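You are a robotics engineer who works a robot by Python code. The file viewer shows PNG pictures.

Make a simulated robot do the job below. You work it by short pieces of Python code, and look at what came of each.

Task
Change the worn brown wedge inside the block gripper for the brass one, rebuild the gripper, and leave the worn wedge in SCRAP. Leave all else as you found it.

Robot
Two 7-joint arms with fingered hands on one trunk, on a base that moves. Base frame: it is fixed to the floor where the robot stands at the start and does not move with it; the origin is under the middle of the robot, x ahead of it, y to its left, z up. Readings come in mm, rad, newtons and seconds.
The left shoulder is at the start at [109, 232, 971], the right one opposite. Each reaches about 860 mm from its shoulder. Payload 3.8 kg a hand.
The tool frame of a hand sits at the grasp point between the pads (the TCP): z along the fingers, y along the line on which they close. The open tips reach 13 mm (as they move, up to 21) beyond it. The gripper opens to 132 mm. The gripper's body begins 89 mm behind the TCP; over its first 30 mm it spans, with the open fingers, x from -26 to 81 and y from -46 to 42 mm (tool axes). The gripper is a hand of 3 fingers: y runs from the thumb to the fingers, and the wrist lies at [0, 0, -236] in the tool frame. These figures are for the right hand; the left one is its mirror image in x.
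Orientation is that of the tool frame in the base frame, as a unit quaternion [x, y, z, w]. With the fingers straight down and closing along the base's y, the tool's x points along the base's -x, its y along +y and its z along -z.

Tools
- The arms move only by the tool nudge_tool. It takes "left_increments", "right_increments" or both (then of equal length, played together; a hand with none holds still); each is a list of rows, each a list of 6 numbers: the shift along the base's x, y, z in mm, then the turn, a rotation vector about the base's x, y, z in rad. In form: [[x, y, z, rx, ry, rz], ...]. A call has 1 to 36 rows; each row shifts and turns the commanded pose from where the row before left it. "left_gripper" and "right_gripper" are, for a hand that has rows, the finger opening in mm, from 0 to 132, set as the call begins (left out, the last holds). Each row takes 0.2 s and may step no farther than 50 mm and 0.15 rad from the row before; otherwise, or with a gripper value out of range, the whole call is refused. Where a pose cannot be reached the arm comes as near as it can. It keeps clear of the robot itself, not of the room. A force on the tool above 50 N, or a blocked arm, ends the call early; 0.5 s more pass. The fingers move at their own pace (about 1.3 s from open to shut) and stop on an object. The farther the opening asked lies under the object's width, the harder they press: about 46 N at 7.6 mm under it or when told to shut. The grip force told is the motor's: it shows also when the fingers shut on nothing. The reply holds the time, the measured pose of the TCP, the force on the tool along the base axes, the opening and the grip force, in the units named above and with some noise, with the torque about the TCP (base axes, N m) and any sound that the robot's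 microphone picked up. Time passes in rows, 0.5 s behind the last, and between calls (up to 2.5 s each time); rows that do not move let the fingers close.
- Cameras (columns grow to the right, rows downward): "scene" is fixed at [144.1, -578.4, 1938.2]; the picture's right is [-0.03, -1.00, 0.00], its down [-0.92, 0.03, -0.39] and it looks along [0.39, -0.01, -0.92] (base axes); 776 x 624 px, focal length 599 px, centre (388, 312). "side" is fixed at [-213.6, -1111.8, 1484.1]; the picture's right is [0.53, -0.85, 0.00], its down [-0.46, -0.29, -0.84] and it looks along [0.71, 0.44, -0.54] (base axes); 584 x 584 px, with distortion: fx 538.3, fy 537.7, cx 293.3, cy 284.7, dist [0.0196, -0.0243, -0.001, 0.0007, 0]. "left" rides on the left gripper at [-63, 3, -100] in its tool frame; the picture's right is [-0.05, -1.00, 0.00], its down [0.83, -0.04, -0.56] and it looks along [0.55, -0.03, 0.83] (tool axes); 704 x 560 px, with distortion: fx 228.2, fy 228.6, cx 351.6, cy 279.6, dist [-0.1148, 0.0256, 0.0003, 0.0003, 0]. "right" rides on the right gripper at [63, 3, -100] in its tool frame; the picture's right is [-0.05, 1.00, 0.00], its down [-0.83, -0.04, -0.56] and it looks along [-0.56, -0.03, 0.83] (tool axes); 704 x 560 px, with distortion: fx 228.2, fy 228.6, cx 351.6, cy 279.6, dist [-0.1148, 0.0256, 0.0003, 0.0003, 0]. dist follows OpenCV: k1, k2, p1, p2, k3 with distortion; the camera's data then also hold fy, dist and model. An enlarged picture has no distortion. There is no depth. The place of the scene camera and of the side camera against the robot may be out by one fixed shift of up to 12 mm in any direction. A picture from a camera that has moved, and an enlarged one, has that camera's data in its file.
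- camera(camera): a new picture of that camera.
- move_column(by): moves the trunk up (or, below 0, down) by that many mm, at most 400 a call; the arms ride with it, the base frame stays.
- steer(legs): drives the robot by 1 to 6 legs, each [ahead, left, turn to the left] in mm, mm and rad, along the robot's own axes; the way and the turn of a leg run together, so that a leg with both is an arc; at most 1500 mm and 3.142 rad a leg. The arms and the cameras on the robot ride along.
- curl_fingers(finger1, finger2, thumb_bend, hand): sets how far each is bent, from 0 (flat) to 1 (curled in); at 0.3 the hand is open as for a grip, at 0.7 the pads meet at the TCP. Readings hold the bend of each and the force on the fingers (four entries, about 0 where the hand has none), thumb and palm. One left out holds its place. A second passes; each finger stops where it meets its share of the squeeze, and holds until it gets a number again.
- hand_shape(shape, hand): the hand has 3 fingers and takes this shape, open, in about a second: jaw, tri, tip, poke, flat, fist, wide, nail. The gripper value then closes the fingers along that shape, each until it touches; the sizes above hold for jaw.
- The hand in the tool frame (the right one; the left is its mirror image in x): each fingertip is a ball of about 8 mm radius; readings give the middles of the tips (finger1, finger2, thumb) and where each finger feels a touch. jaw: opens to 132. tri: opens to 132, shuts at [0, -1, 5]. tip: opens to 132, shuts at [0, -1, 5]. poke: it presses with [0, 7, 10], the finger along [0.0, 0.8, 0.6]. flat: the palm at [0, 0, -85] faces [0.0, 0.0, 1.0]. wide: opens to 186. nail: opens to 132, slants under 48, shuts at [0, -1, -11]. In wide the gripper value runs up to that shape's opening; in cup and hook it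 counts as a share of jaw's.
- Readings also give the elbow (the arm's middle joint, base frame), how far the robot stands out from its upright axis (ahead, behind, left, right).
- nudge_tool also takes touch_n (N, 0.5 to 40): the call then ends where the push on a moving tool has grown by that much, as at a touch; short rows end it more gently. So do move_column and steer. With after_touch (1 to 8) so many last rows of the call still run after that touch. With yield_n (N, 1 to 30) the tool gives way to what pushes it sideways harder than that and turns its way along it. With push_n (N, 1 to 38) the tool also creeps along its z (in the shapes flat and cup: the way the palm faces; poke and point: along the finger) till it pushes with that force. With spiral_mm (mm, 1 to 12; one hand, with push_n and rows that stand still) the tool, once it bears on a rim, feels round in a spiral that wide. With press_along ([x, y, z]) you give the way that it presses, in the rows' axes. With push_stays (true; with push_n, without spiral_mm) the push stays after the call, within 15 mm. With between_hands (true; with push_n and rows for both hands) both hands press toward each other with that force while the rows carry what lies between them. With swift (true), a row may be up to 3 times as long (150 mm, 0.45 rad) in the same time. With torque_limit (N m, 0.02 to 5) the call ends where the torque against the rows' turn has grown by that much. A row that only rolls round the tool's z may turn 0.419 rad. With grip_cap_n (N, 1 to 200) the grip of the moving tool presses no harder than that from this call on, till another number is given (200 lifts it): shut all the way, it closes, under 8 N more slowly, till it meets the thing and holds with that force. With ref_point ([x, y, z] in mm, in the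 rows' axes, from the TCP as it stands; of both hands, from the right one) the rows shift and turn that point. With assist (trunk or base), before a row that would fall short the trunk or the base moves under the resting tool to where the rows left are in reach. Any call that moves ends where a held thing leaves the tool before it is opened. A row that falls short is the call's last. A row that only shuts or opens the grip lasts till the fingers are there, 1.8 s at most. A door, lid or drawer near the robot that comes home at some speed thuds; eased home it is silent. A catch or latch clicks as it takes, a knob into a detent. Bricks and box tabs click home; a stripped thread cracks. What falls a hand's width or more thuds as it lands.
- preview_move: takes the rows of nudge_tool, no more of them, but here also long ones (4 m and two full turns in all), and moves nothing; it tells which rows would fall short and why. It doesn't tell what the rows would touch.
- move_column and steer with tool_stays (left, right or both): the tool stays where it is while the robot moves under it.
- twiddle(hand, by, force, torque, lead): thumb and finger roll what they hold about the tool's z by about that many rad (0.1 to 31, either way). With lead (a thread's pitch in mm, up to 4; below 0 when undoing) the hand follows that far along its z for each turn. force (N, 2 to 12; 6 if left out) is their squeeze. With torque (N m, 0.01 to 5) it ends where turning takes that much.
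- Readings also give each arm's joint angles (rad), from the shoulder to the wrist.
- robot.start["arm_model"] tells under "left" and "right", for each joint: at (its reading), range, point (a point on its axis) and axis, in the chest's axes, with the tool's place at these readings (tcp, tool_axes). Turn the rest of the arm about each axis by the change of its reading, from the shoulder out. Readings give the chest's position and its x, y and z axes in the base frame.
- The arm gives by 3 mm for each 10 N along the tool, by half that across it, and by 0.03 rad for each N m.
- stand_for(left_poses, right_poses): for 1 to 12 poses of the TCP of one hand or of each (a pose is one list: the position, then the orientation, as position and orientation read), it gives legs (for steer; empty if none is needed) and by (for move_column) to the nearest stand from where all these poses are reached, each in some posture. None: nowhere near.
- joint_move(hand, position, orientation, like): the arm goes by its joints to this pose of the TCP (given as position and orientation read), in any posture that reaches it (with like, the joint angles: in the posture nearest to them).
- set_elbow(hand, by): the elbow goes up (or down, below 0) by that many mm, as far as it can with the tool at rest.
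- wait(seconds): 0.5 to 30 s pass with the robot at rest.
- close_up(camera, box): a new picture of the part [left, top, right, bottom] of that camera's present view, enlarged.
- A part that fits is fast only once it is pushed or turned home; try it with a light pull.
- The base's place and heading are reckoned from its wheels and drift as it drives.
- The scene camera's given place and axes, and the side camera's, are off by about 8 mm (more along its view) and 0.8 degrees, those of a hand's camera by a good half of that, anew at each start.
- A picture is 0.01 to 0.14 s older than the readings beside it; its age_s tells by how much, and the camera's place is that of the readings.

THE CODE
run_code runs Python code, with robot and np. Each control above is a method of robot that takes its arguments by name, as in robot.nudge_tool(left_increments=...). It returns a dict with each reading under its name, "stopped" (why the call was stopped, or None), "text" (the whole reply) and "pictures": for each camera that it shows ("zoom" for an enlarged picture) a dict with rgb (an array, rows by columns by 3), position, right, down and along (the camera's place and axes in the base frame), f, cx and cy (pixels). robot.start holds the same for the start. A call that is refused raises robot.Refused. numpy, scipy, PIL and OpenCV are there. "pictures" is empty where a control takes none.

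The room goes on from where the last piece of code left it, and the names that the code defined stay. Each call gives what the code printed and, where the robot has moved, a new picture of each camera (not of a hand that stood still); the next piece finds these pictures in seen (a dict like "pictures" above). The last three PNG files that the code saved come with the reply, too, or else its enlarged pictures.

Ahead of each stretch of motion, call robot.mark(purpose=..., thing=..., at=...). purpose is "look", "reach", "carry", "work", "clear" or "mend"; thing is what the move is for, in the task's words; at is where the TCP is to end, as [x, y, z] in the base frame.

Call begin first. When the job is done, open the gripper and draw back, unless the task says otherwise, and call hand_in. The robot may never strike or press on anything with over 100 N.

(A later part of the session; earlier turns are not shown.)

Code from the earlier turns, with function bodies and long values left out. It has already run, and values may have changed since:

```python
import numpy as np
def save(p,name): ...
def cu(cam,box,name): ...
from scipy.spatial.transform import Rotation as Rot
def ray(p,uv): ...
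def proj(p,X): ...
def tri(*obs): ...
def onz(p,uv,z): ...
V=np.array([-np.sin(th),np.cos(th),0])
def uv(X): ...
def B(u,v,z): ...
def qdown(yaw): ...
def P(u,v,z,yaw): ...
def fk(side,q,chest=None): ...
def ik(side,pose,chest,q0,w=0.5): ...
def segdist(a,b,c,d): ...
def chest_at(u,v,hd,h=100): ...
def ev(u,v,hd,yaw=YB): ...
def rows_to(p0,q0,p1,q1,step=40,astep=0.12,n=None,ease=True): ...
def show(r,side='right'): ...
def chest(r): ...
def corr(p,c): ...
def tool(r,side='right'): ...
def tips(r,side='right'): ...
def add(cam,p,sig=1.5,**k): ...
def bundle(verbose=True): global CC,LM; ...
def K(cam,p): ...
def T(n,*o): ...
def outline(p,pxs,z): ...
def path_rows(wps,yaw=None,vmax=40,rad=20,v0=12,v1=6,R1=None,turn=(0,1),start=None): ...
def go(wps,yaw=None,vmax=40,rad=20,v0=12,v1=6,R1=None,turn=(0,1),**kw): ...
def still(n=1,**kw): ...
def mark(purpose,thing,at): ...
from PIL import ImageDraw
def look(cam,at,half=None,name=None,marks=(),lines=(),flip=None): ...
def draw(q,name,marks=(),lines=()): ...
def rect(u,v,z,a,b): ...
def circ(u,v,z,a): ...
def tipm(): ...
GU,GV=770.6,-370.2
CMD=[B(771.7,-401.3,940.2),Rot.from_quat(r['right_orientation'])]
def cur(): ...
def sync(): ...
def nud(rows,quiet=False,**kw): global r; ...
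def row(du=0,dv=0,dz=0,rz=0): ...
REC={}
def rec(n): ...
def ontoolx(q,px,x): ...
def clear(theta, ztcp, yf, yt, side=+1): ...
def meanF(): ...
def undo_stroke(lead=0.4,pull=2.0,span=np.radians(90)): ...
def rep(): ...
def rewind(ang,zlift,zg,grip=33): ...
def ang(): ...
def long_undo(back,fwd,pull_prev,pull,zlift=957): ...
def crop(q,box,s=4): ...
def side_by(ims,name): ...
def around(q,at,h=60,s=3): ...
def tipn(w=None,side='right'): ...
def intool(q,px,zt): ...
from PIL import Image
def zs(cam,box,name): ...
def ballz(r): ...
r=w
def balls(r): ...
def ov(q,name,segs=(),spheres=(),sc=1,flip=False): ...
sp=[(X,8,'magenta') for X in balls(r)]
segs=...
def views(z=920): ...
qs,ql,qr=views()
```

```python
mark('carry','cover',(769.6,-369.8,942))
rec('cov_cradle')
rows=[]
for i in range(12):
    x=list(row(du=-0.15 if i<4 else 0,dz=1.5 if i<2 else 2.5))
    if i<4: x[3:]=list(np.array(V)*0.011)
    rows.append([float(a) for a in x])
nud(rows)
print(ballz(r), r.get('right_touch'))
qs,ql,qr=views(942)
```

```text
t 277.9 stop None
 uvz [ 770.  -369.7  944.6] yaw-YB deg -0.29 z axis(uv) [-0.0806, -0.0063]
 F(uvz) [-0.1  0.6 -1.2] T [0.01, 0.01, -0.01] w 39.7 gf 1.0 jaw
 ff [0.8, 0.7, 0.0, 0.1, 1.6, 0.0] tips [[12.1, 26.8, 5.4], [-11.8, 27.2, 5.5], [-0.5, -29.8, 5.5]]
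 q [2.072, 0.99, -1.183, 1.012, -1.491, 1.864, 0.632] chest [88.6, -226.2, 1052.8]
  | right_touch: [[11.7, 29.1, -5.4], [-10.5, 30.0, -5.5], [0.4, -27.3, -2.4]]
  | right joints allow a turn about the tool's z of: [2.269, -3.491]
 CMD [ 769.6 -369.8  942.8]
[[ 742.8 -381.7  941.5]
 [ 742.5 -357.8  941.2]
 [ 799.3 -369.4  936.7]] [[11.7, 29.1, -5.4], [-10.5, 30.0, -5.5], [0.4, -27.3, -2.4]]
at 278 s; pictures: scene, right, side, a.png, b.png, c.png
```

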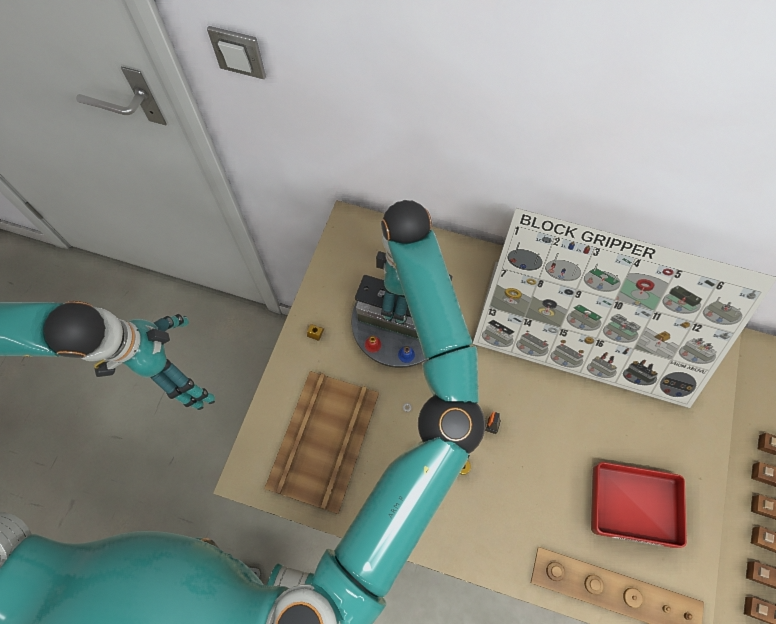

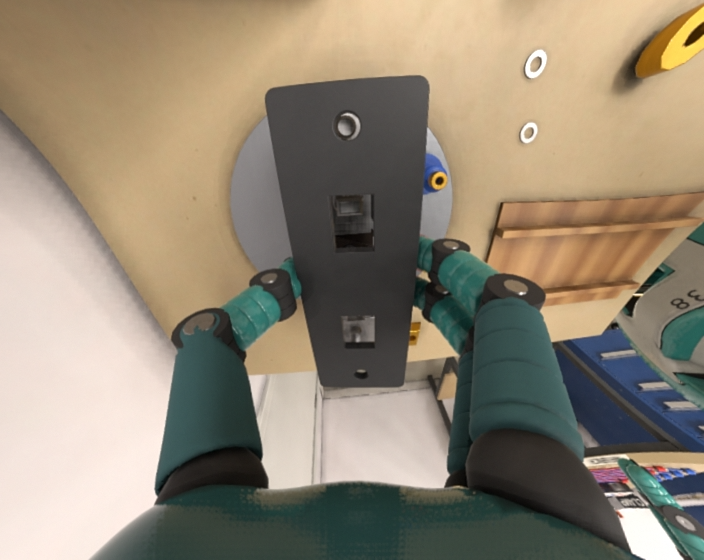

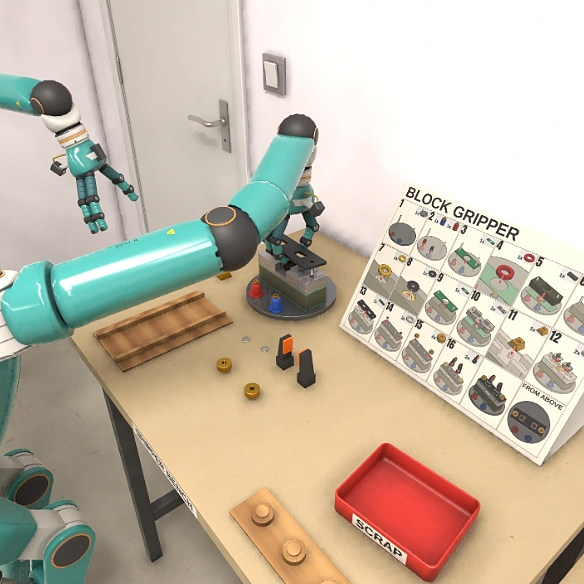

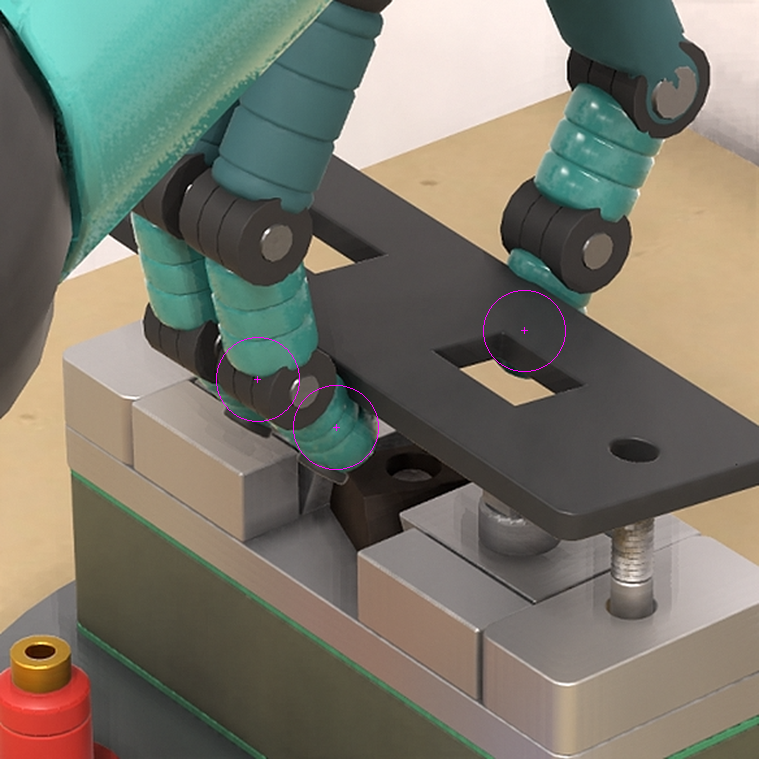

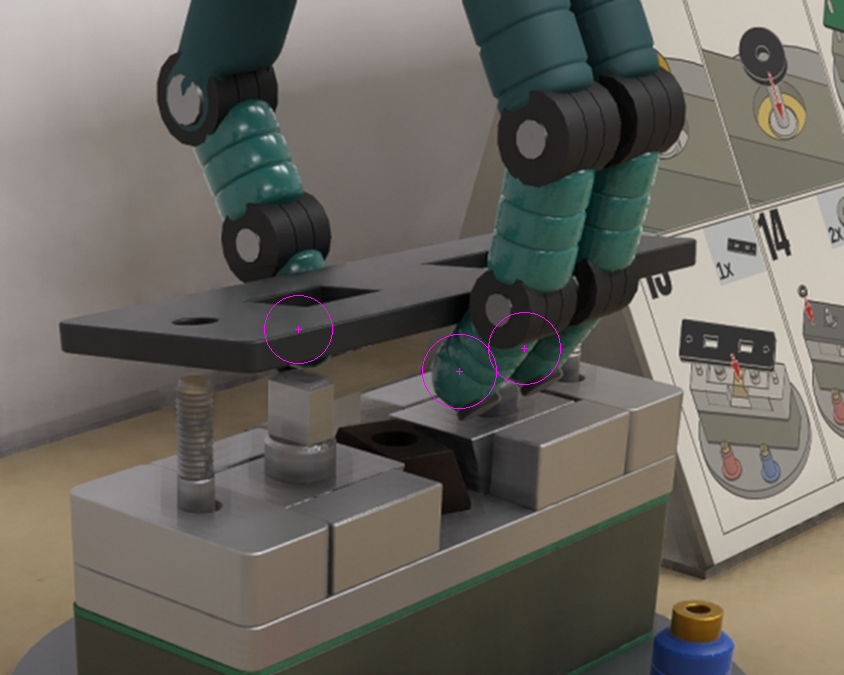

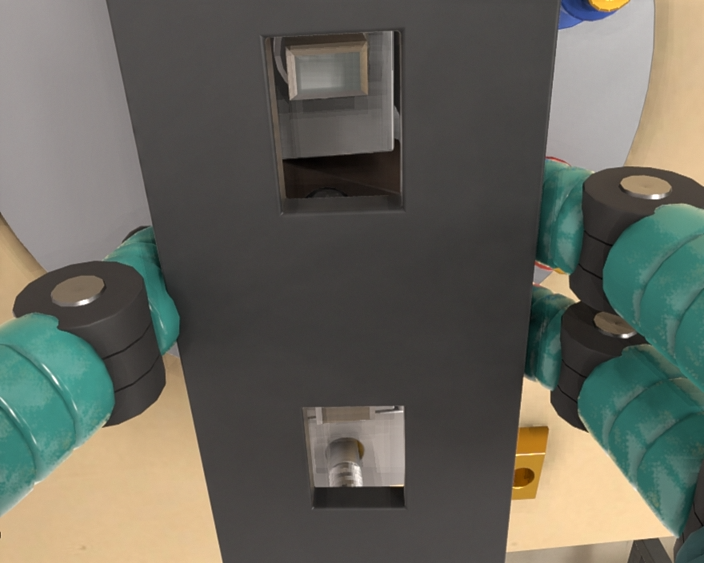

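```python
rec('cov_lift')
qs=look('side',(600,-305,848),50,'a.png')
ql=look('left',(600,-305,848),60,'b.png')
qr=look('right',(600,-305,848),70,'c.png')
```

```text
at 278 s; pictures: a.png, b.png, c.png
```

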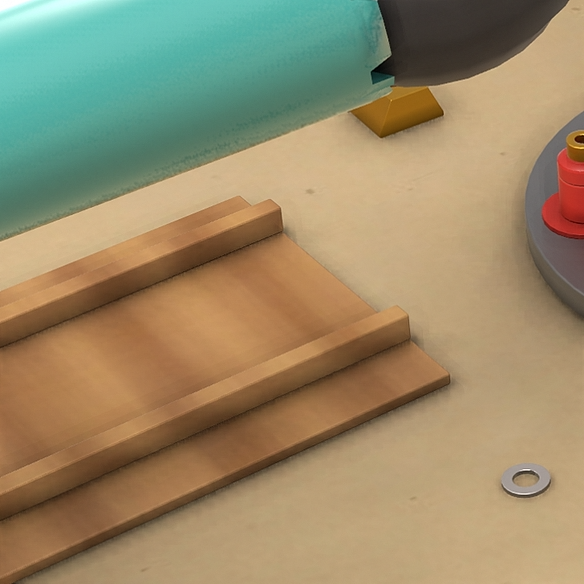

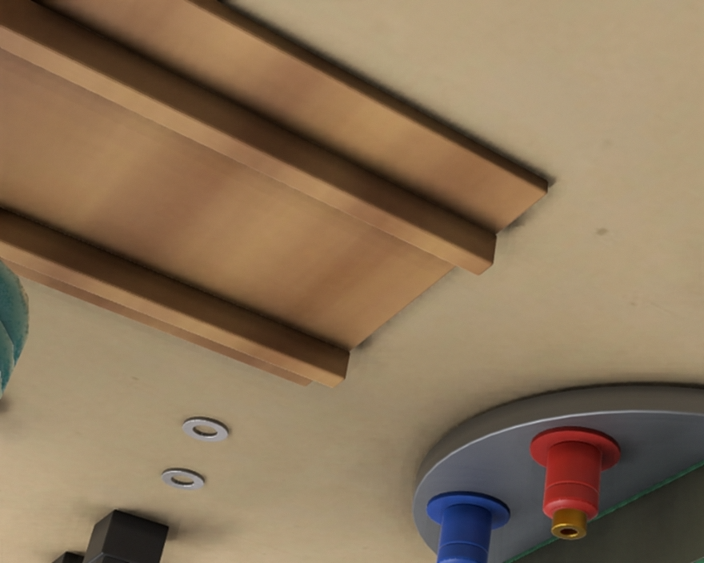

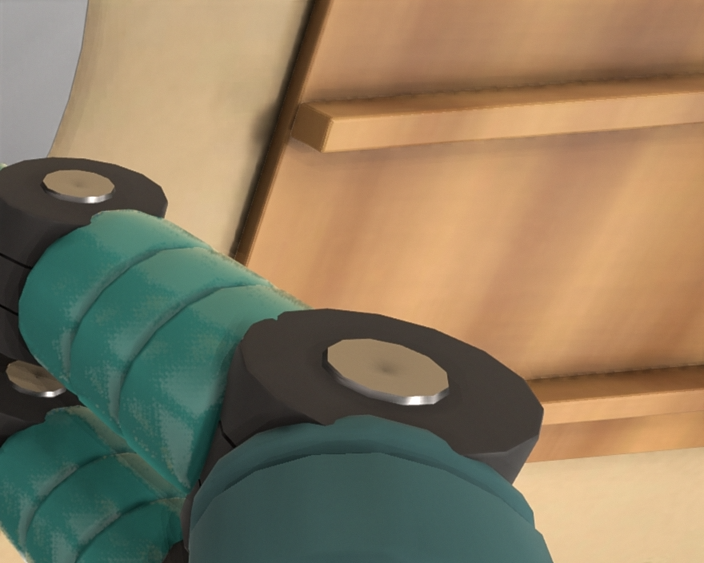

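```python
def tr(*obs):
    o=tri(*obs)
    X=o[0] if isinstance(o,tuple) else o
    X=np.array(X); res=[np.round(np.array(proj(q,X))-np.array(p),1).tolist() for q,p in obs]
    return np.round(uv(X),1),res
print('R rail top right', tr((qs,(408,315)),(ql,(332,387)),(qr,(331,118))))
print('R rail top left', tr((qs,(397,305)),(ql,(345,379)),(qr,(323,151))))
print('R rail foot right', tr((qs,(411,339)),(qr,(299,103))))
print('R rail foot left', tr((ql,(349,350)),(qr,(291,134))))
print('L rail top right', tr((qs,(281,207)),(ql,(479,275))))
print('L rail top left', tr((qs,(271,198)),(ql,(493,264))))
print('board corner L', tr((qs,(241,196)),(ql,(548,189))))
print('board corner R', tr((qs,(450,377)),(ql,(305,385))))
for zz in (844,): 
    print(uv(onz(qs,(411,339),zz)), uv(onz(qs,(284,231),zz)))
# vertical lengths
X=onz(qs,(411,339),844); a=np.array(proj(qs,X)); b=np.array(proj(qs,X+[0,0,10])); print('px per 10mm',b-a)
X=onz(ql,(496,233),844); a=np.array(proj(ql,X)); b=np.array(proj(ql,X+[0,0,10])); print('px per 10mm',b-a, 'obs',(493-496,264-233))
```

```text
R rail top right (array([ 618.4, -352. ,  855.2]), [[0.9, 0.5], [3.7, -1.2], [7.5, -1.2]])
R rail top left (array([ 618.6, -344.6,  855.4]), [[0.5, -0.1], [2.0, -0.9], [4.2, -1.1]])
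R rail foot right (array([ 619.2, -351. ,  844. ]), [[0.7, 0.6], [0.7, 1.2]])
R rail foot left (array([ 618.3, -344.6,  844.5]), [[3.3, -0.8], [5.3, -2.1]])
L rail top right (array([ 618.7, -267.6,  855.5]), [[-0.2, 0.2], [0.2, 0.3]])
L rail top left (array([ 618.7, -260.5,  855.6]), [[-0.4, 0.4], [0.4, 0.6]])
board corner L (array([ 619. , -236.2,  843.4]), [[-0.9, 1.0], [1.1, 1.4]])
board corner R (array([ 617.8, -377. ,  844. ]), [[0.2, -0.3], [-0.2, -0.3]])
[ 619.2 -350.6  844. ] [ 619.6 -266.2  844. ]
px per 10mm [ -2.1 -23.6]
px per 10mm [-4.  28.2] obs (-3, 31)
at 278 s; pictures: none, as the robot has not moved
```

```python
mark('carry','cover',(598,-306,857))
RC=Rot.from_rotvec(-0.02*np.array(V))*CMD[1]
go([(769.0,-369.8,960),(700,-352,958),(598,-306,920),(598,-306,868)],vmax=20,rad=25,v0=5,v1=4,R1=RC)
print(ballz(r), r.get('right_touch'))
def views2(at,h=(36,45,110)):
    sp=[(X,8,'magenta') for X in balls(r)]
    qs=look('side',at,h[0],'a.png'); ov(qs,'a.png',(),sp,1.3)
    ql=look('left',at,h[1],'b.png'); ov(ql,'b.png',(),sp,1.2,True)
    qr=look('right',at,h[2],'c.png')
    return qs,ql,qr
qs,ql,qr=views2((598,-306,865),(50,70,150))
```

```text
t 281.1 stop None
 uvz [ 599.1 -306.2  869.3] yaw-YB deg -0.13 z axis(uv) [-0.0674, -0.0085]
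 F(uvz) [ 0.2  0.7 -1.4] T [0.0, -0.02, 0.02] w 39.5 gf 0.7 jaw
 ff [0.6, 0.8, 0.0, 0.1, 1.5, 0.0] tips [[12.1, 26.8, 5.4], [-11.8, 27.2, 5.5], [-0.5, -29.8, 5.5]]
 q [1.92, 1.204, -1.215, 1.937, -1.389, 1.618, 1.299] chest [87.0, -226.1, 1055.8]
  | right_touch: [[12.5, 28.6, -5.3], [-10.2, 29.2, -6.0], [0.4, -26.9, -2.5]]
  | right joints allow a turn about the tool's z of: [1.745, -4.189]
 CMD [ 598. -306.  868.]
[[ 572.  -318.3  865.8]
 [ 571.6 -294.4  865.5]
 [ 628.5 -305.8  861.8]] [[12.5, 28.6, -5.3], [-10.2, 29.2, -6.0], [0.4, -26.9, -2.5]]
at 281 s; pictures: scene, right, side, a.png, b.png, c.png
```

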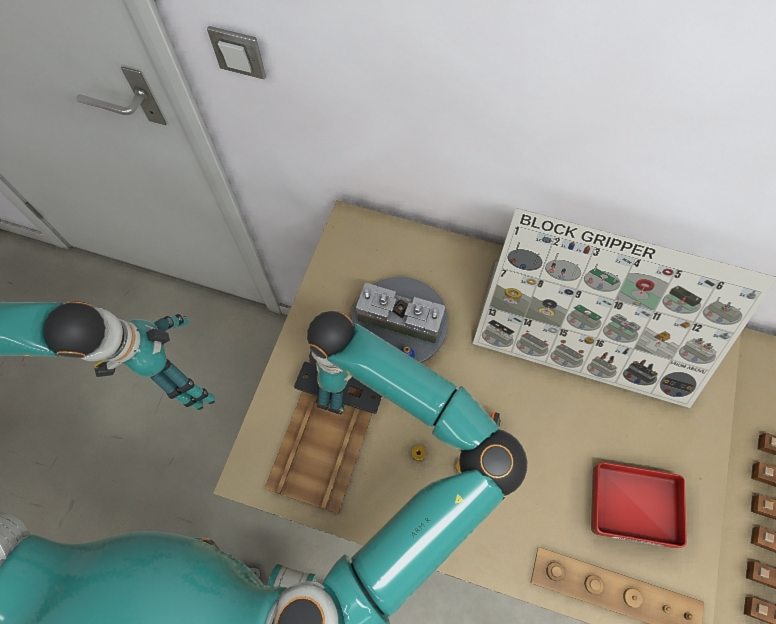

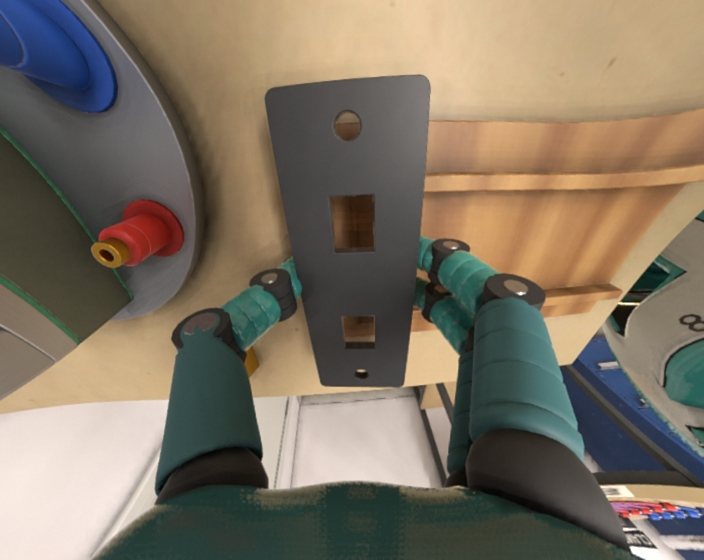

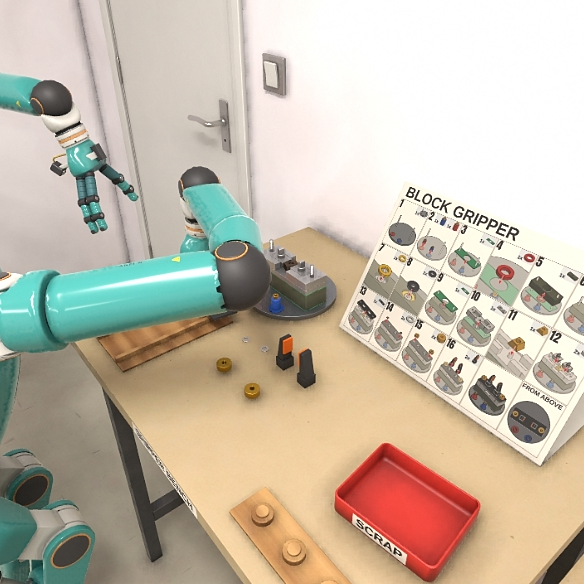

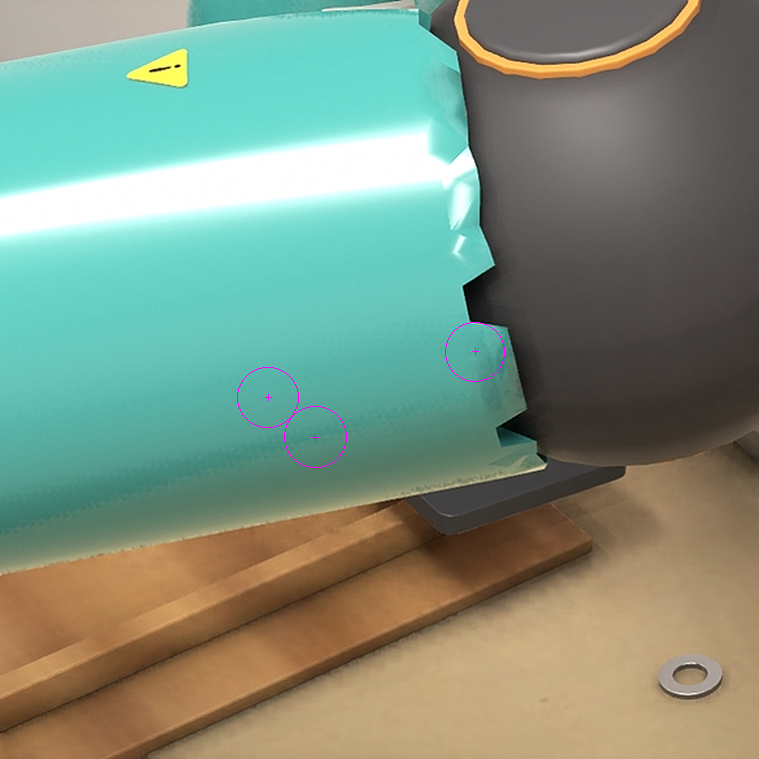

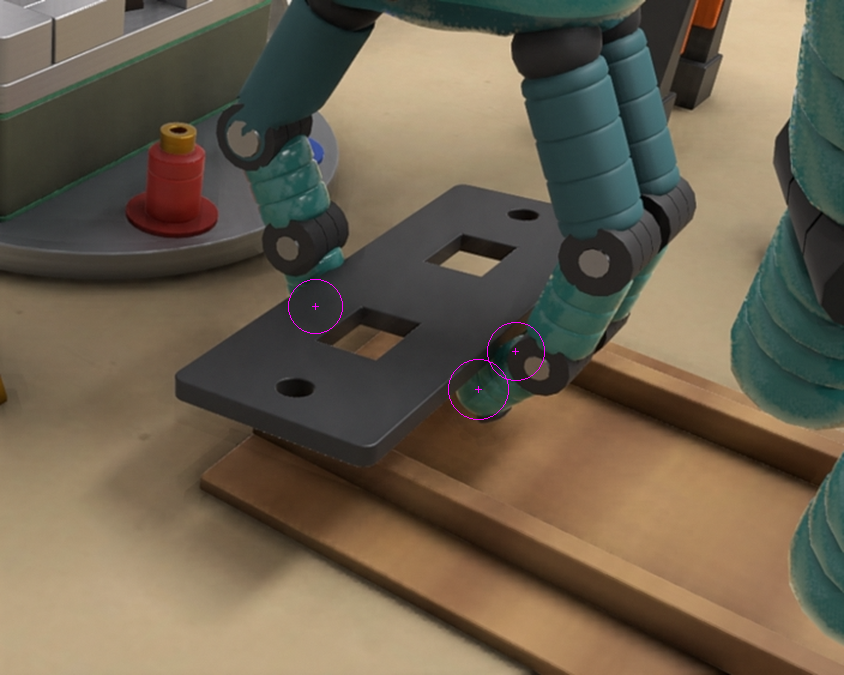

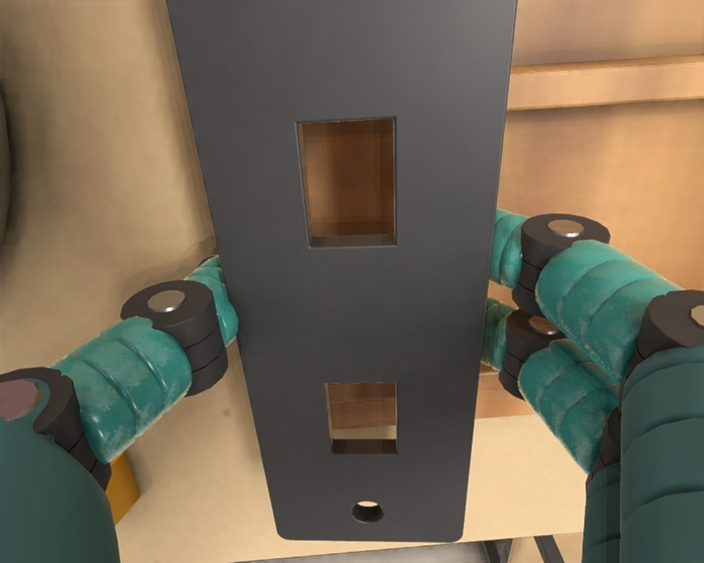

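```python
nud([row(dz=-2.5)]*4+[row(dz=-1)]*6, touch_n=3)
print(ballz(r), r.get('right_touch'))
qs,ql,qr=views2((598,-306,858),(50,55,150))
qs=look('scene',(GU,GV,915),50,'a.png')
```

```text
t 283.1 stop stopped in row 7 (right hand): the force on the tool changed by as much as was asked; the commanded pose now lies on the row's line, as far along as the tool got
 uvz [ 598.3 -307.1  857.6] yaw-YB deg -0.12 z axis(uv) [-0.0679, -0.0057]
 F(uvz) [ 0.   0.  -0.1] T [0.0, 0.02, 0.0] w 39.8 gf 0.9 jaw
 ff [0.7, 1.9, 0.0, 0.0, 1.5, 0.0] tips [[12.1, 26.8, 5.4], [-11.8, 27.2, 5.5], [-0.5, -29.8, 5.5]]
 q [1.899, 1.201, -1.222, 1.943, -1.408, 1.6, 1.3] chest [87.0, -226.1, 1055.8]
  | right_touch: [[11.3, 28.7, -4.4], [-12.7, 27.7, 6.0], [0.1, -26.0, -3.5]]
  | right joints allow a turn about the tool's z of: [1.745, -4.189]
  | stopped in row 7 (right hand): the force on the tool changed by as much as was asked; the commanded pose now lies on the row's line, as far along as the tool got
 CMD [ 598.3 -307.1  857.6]
[[ 571.2 -319.2  854.1]
 [ 570.8 -295.3  853.9]
 [ 627.6 -306.7  850.1]] [[11.3, 28.7, -4.4], [-12.7, 27.7, 6.0], [0.1, -26.0, -3.5]]
at 283 s; pictures: scene, right, side, b.png, c.png, a.png
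```

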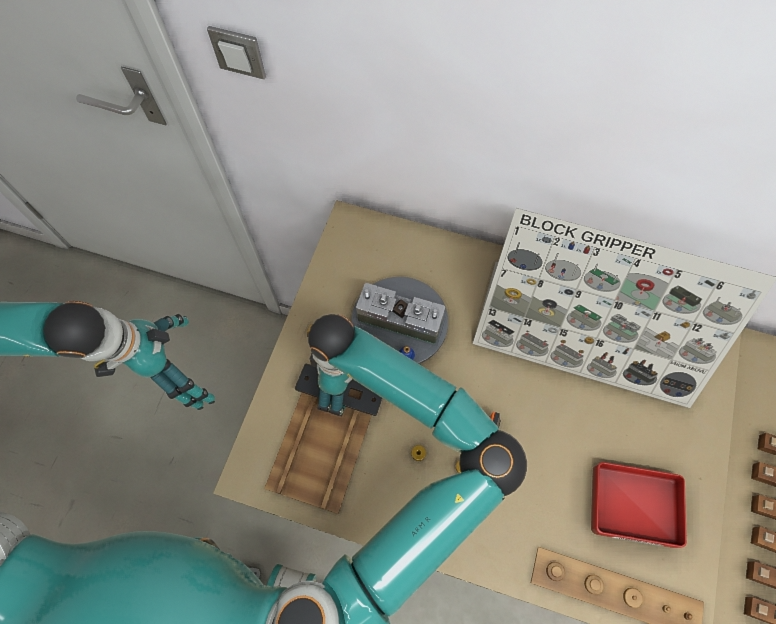

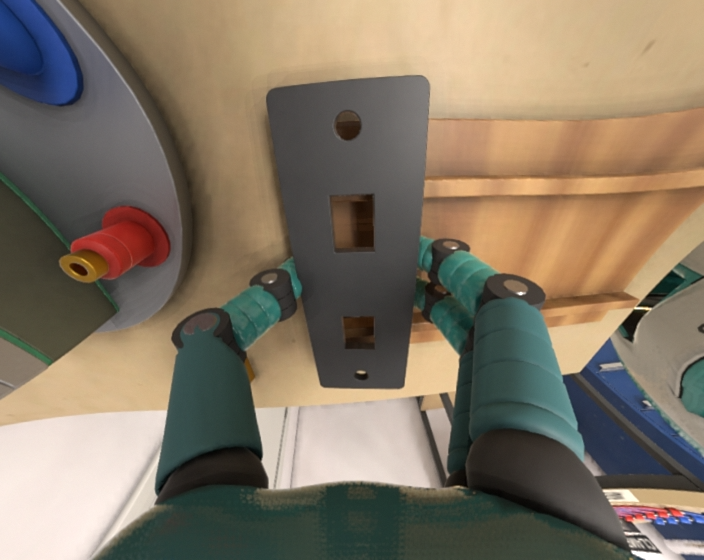

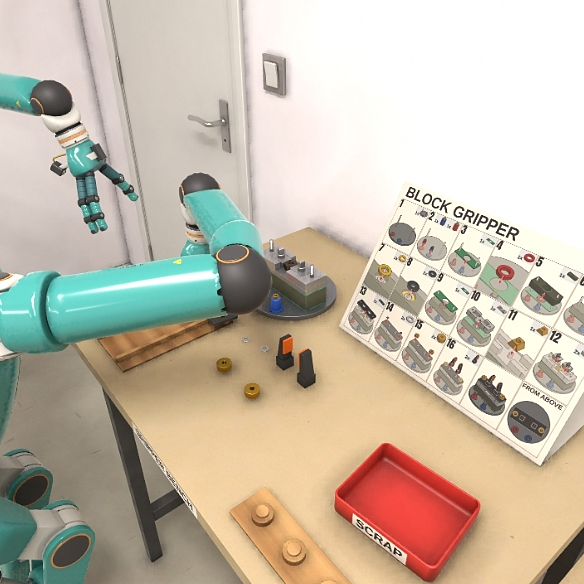

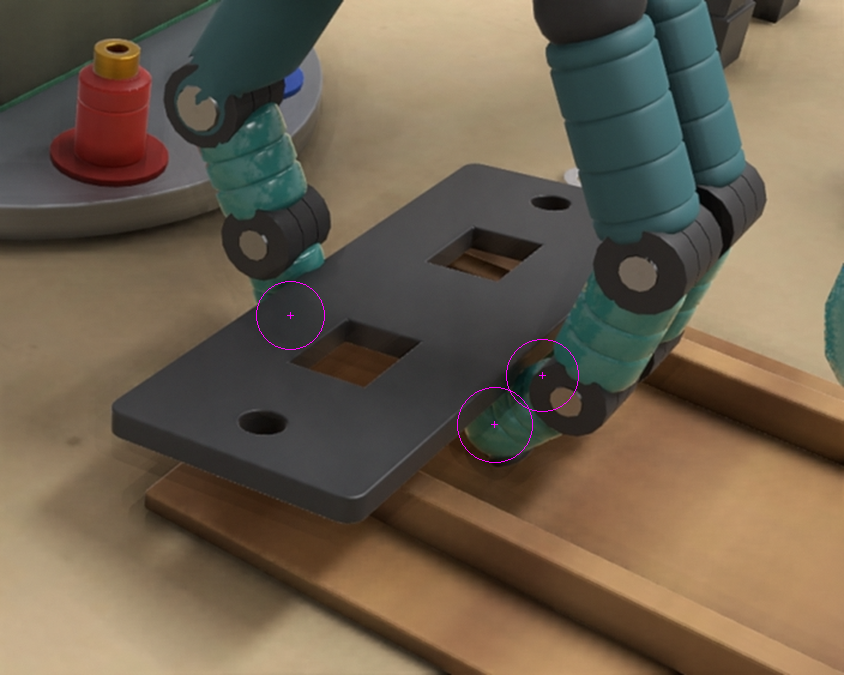

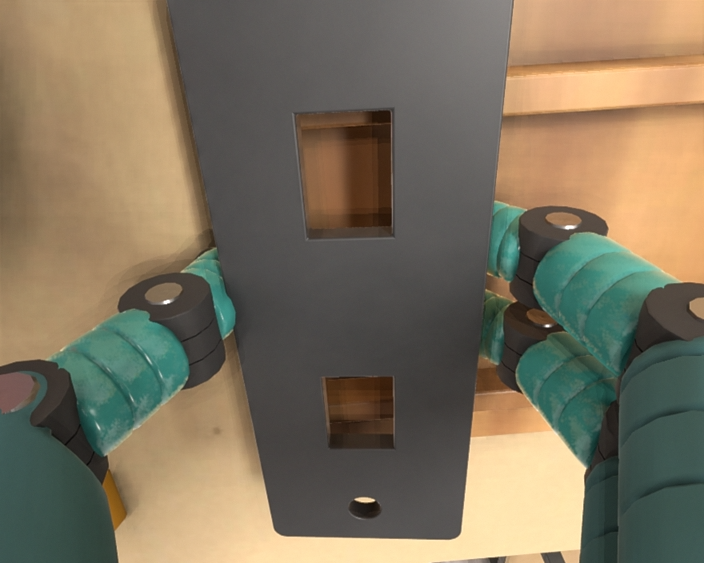

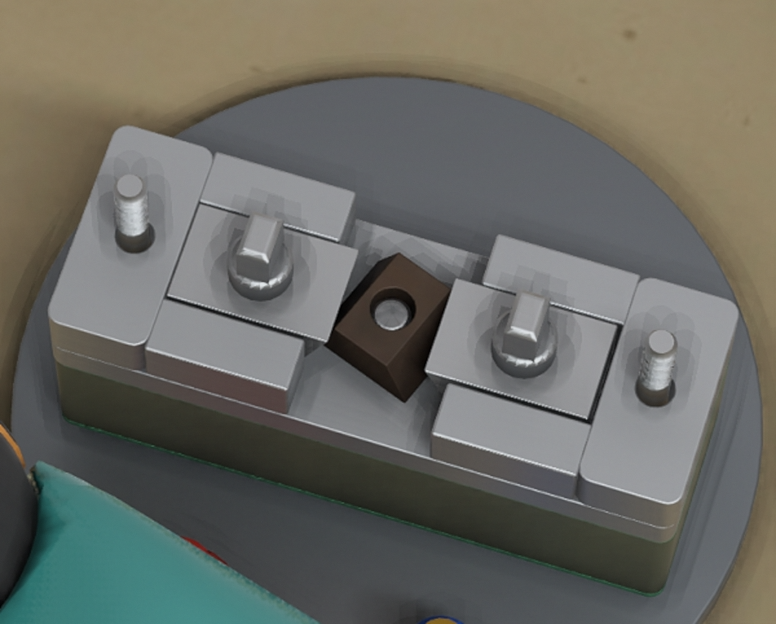

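```python
mark('clear','cover',(598.3,-307.1,858))
nud([row(dz=0.4)],grip=45,quiet=True); print(r['right_gripper_width'],r['right_finger forces'],r.get('right_touch'))
nud([row()],grip=50,quiet=True); print(r['right_gripper_width'],r['right_finger forces'],r.get('right_touch'))
nud([row()],grip=68)
print(ballz(r), r.get('right_touch'))
rec('cov_put')
qs,ql,qr=views2((598,-306,858),(50,55,150))
qs=look('scene',(598,-306,858),50,'a.png')
```

```text
44.6 [0.1, 0.9, 0.0, 0.0, 0.2, 0.0] [None, [-12.0, 30.4, 2.0], None]
50.6 [0.4, 0.3, 0.1, 0.0, 0.2, 0.0] [[12.2, 26.7, 0.0], None, None]
t 285.5 stop None
 uvz [ 598.3 -307.1  857.7] yaw-YB deg -0.2 z axis(uv) [-0.0657, -0.0096]
 F(uvz) [-0.3  0.1  0.1] T [0.0, -0.01, -0.02] w 68.2 gf 0.0 jaw
 ff [0.0, 0.0, 0.0, 0.1, 0.0, 0.0] tips [[12.7, 43.3, 4.7], [-12.5, 41.9, 4.7], [0.5, -42.8, 3.5]]
 q [1.899, 1.203, -1.222, 1.944, -1.41, 1.6, 1.3] chest [87.0, -226.1, 1055.8]
  | left_mean force: [-0.31, 0.15, 0.14]
  | right_mean force: [-0.26, 0.11, -0.22]
  | right joints allow a turn about the tool's z of: [1.745, -4.189]
 CMD [ 598.3 -307.1  858. ]
[[ 554.7 -319.7  856. ]
 [ 556.2 -294.5  855.6]
 [ 640.8 -307.8  851.4]] None
at 286 s; pictures: scene, right, side, b.png, c.png, a.png
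```

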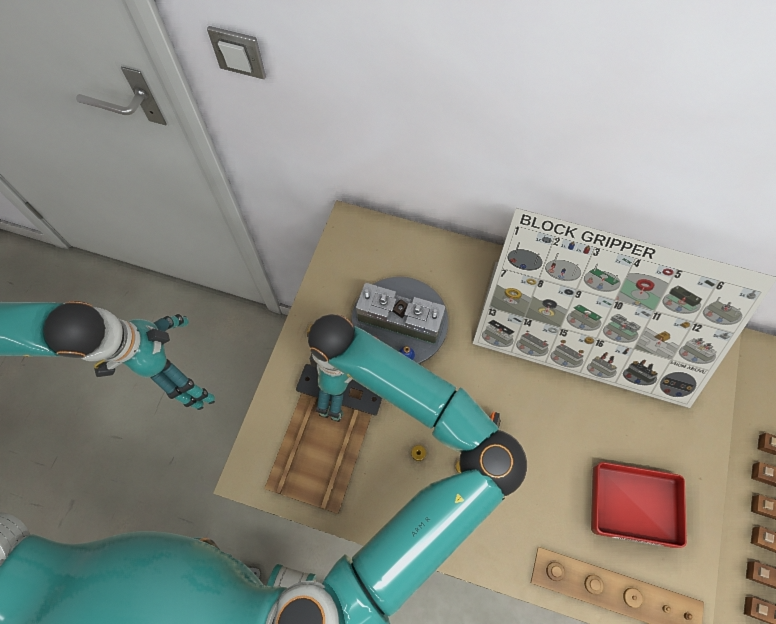

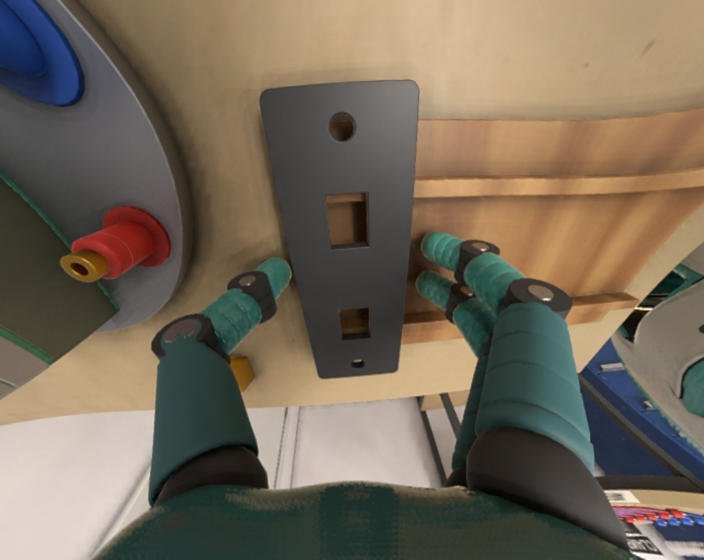

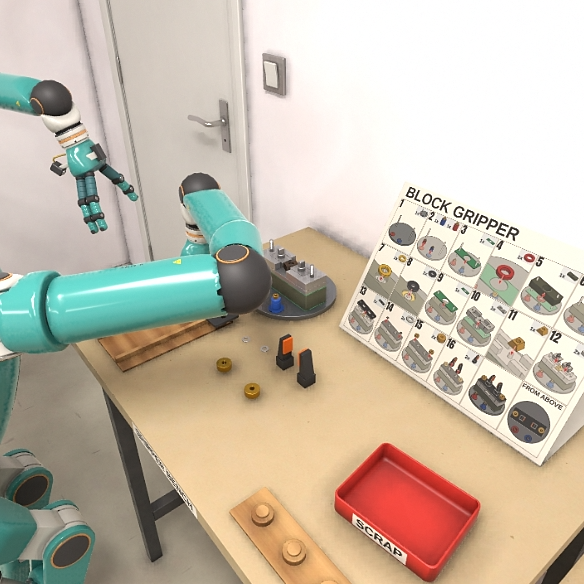

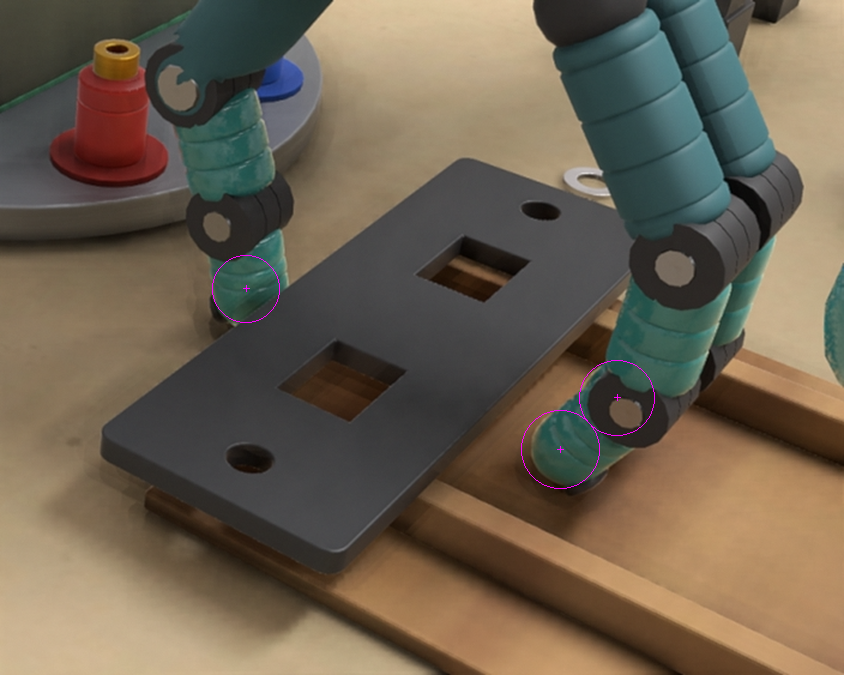

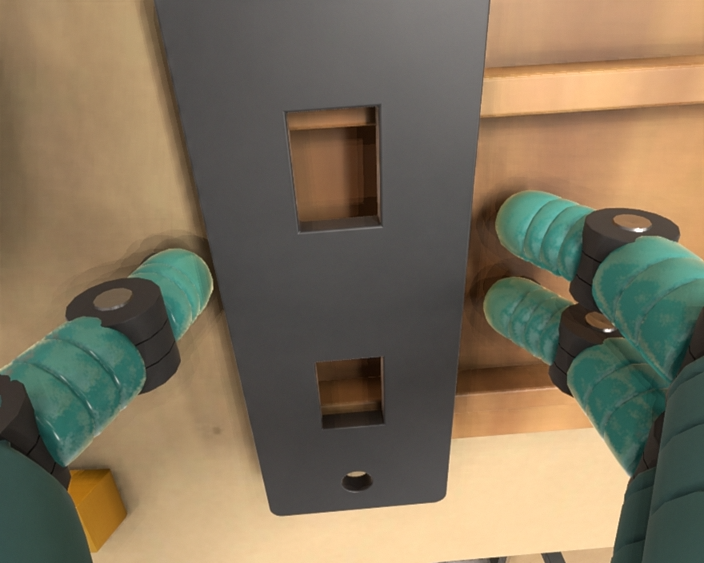

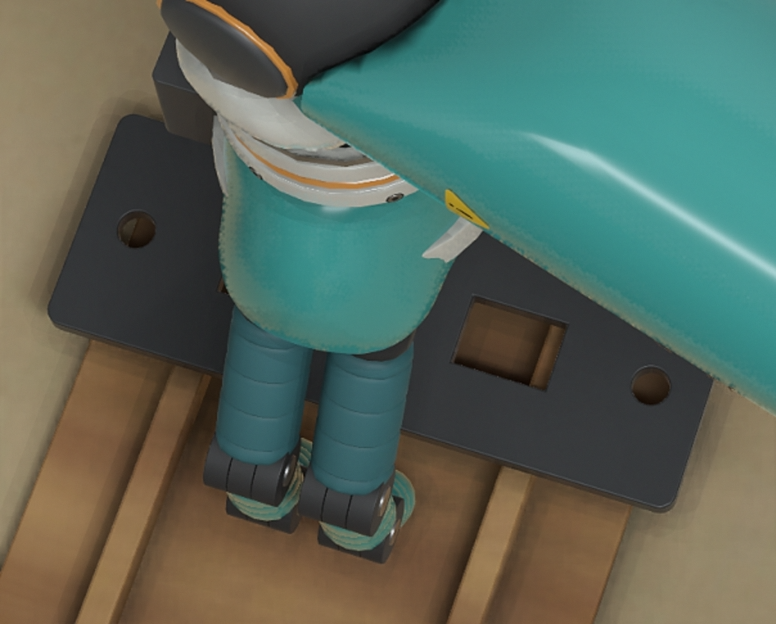

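```python
qc=look('scene',(GU,GV,918),32,'a.png')
qs=look('side',(GU,GV,920),30,'b.png')
ql=look('left',(GU,GV,920),48,'c.png')
```

```text
at 286 s; pictures: a.png, b.png, c.png
```

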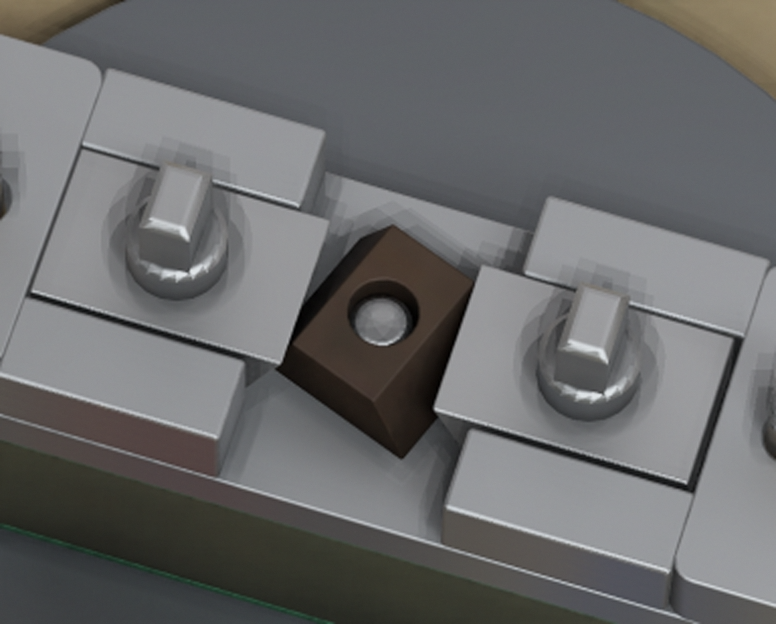

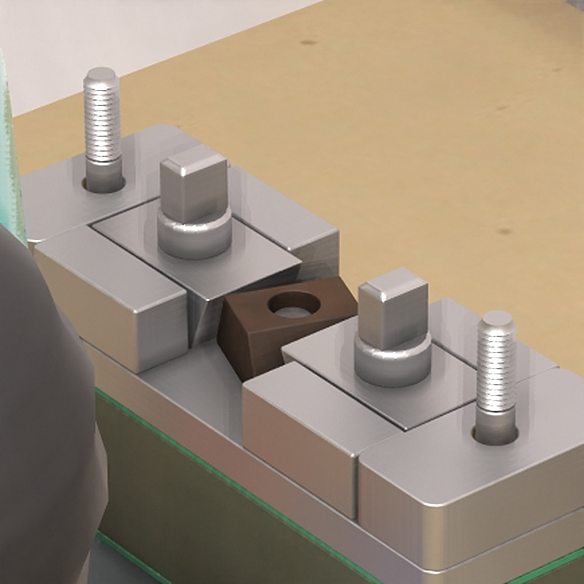

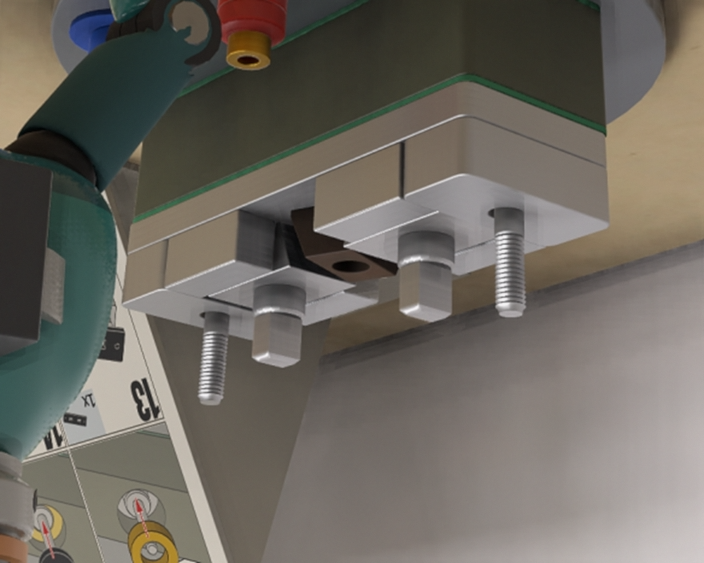

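```python
OPEN0=(qc,qs,ql)
P_={
'L sl front-inner':((qc,(281,362)),(qs,(206,300)),(ql,(343,245))),
'L sl back-inner':((qc,(328,219)),(qs,(302,263))),
'L sl front-outer':((qc,(33,292)),(qs,(93,226)),(ql,(439,211))),
'R sl front-inner':((qc,(436,410)),(qs,(283,348)),(ql,(287,265))),
'R sl back-inner':((qc,(481,266)),(ql,(354,285))),
'R sl front-outer':((qc,(688,484)),(qs,(406,428)),(ql,(205,297))),
'R sl back-outer':((qc,(734,338)),),
'L post top':((qc,(177,197)),(qs,(193,159)),(ql,(425,315))),
'R post top':((qc,(594,319)),(qs,(393,281)),(ql,(275,359))),
'wedge hole':((qc,(383,312)),(qs,(294,302)),(ql,(351,266))),
'w top FL':((qc,(293,345)),(qs,(224,299))),
'w top FR':((qc,(373,400)),(qs,(251,333)),(ql,(306,256))),
'w top BL':((qc,(394,226)),(qs,(339,278))),
'w base FR':((qc,(402,458)),(ql,(286,226))),
'w base FL':((qc,(277,371)),(qs,(217,345)),(ql,(292,209))),
'wall L front inner':((qc,(243,361)),(qs,(187,290))),
'wall L front outer':((qc,(217,439)),(qs,(135,312)),(ql,(315,229))),
'wall L front outer foot':((qc,(220,473)),(qs,(138,372)),(ql,(315,180))),
'wall R front outer':((qc,(444,505)),(qs,(244,383)),(ql,(237,259))),
'wall R front inner':((qc,(468,429)),(qs,(296,361))),
'wall R back inner':((qc,(525,273)),),
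'wall L back inner':((qc,(300,205)),(qs,(286,247))),
'wall L back outer':((qc,(325,130)),(qs,(340,229))),
'stud R':((qs,(496,315)),(ql,(210,403))),
'stud L':((qs,(102,71)),(ql,(511,315))),
}
for k,o in P_.items():
    if len(o)>1: print(k,*tr(*o))
    else: print(k, np.round(uv(onz(o[0][0],o[0][1],917)),1))
```

```text
L sl front-inner [ 756.9 -358.   917.4] [[-0.6, 4.2], [0.8, 0.6], [1.8, 1.5]]
L sl back-inner [ 783.3 -357.4  916.5] [[-0.4, 0.4], [0.4, -0.2]]
L sl front-outer [ 757.  -317.7  917.4] [[0.8, 1.6], [-0.4, 0.4], [1.2, 0.8]]
R sl front-inner [ 756.7 -383.5  917.5] [[1.7, 3.0], [-1.4, 1.4], [2.3, 1.7]]
R sl back-inner [ 781.8 -383.1  917.7] [[1.0, 4.4], [2.1, 1.1]]
R sl front-outer [ 756.2 -424.3  918.2] [[2.1, 4.1], [-1.1, 0.2], [2.3, 1.1]]
R sl back-outer [ 782.9 -423.6  917. ]
L post top [ 769.9 -337.2  938.2] [[0.4, 3.6], [0.6, -0.9], [1.3, 0.3]]
R post top [ 769.6 -404.   938.2] [[0.4, 3.9], [-0.2, 1.3], [2.1, 1.8]]
wedge hole [ 770.2 -370.6  917.5] [[0.7, 1.8], [-0.8, 1.6], [1.6, 1.5]]
w top FL [ 761.1 -358.6  916.5] [[-0.5, 0.6], [0.5, -0.2]]
w top FR [ 755.8 -373.7  917. ] [[2.4, 1.5], [-1.8, 0.7], [1.7, 0.9]]
w top BL [ 785.2 -367.6  916.8] [[-0.4, 0.4], [0.4, -0.1]]
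w base FR [ 751.7 -379.5  907.5] [[0.2, 0.9], [0.4, 0.2]]
w base FL [ 752.1 -363.1  910.4] [[25.2, 49.1], [-12.8, 1.0], [29.7, 13.7]]
wall L front inner [ 755.9 -352.3  917.7] [[0.4, -0.4], [-0.4, 0.2]]
wall L front outer [ 742.  -352.4  917.5] [[0.1, 1.3], [-0.1, 0.5], [0.8, 0.7]]
wall L front outer foot [ 741.9 -353.1  903.3] [[1.3, 4.1], [-0.2, -0.5], [2.0, 0.7]]
wall R front outer [ 742.1 -389.1  917.5] [[0.7, 1.2], [-0.6, 0.5], [0.9, 0.6]]
wall R front inner [ 755.9 -388.9  917.4] [[1.3, -1.4], [-1.3, 0.5]]
wall R back inner [ 783.7 -389.5  917. ]
wall L back inner [ 783.1 -352.6  918.6] [[-1.7, 1.9], [1.7, -0.7]]
wall L back outer [ 797.6 -352.5  917.5] [[0.3, -0.3], [-0.3, 0.1]]
stud R [ 769.2 -436.6  945.4] [[-0.6, 1.6], [0.5, 1.0]]
stud L [ 770.3 -304.4  945. ] [[-0.5, 1.5], [0.7, 1.2]]
at 286 s; pictures: none, as the robot has not moved
```

```python
print(list(REC))
x=REC['wL_hand']; print(type(x), list(x.keys()) if hasattr(x,'keys') else len(x))
```

```text
['fR_grasp', 'fR_lift', 'fR_put', 'fL_grasp', 'fL_lift', 'fL_put', 'nR_free', 'nR_put', 'nL_free', 'nL_put', 'cov_grasp', 'wR_hand', 'wR_put', 'wL_hand', 'wL_put', 'cov_cradle', 'cov_lift', 'cov_put']
<class 'dict'> ['r', 'cmd', 'z']
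at 286 s; pictures: none, as the robot has not moved
```

```python
z=x['z']; print(type(z), list(z.keys()))
for k,v in z.items():
    if isinstance(v,dict) and 'rgb' in v: print(k, v['rgb'].shape, v['f'])
rr0=x['r']; print(rr0['right_fingertips'], rr0['right_gripper_width'], rr0['right_bend'], rr0.get('right_touch'), rr0['right_finger forces'])
rr1=REC['wL_put']['r']; print(rr1['right_fingertips'], rr1['right_gripper_width'], rr1['right_bend'], rr1.get('right_touch'))
print(REC['fR_lift']['r'].get('right_touch'), REC['nR_put']['r'].get('right_touch'))
i=0
for k,v in z.items():
    if isinstance(v,dict) and 'rgb' in v and i<3:
        Image.fromarray(v['rgb']).save('abc'[i]+'.png'); i+=1
```

```text
<class 'dict'> ['right', 'side', 'left', 'scene']
right (563, 704, 3) 1329.2
side (584, 584, 3) 3175.3
left (563, 704, 3) 1305.0
scene (624, 776, 3) 3549.4
[[12.5, 11.1, -11.6], [-11.7, 3.2, -11.2], [-0.4, -8.7, -11.9]] 0.0 [0.73, 0.77, 0.88] [[9.8, 7.0, -4.9], None, [0.6, -4.5, -6.4]] [1.8, 0.0, 0.1, 0.0, 2.8, 0.0]
[[12.5, 11.1, -11.6], [-11.7, 3.2, -11.2], [-0.2, -6.5, -12.3]] 0.0 [0.73, 0.77, 0.87] [[10.1, 6.9, -5.1], None, [0.8, -3.6, -5.6]]
[[10.3, 12.0, 5.3], [-11.1, 12.3, 5.6], [0.1, -11.6, 3.2]] [[7.0, 11.1, 4.1], [-7.9, 8.9, 4.6], [0.7, -11.2, 3.5]]
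at 286 s; pictures: a.png, b.png, c.png
```

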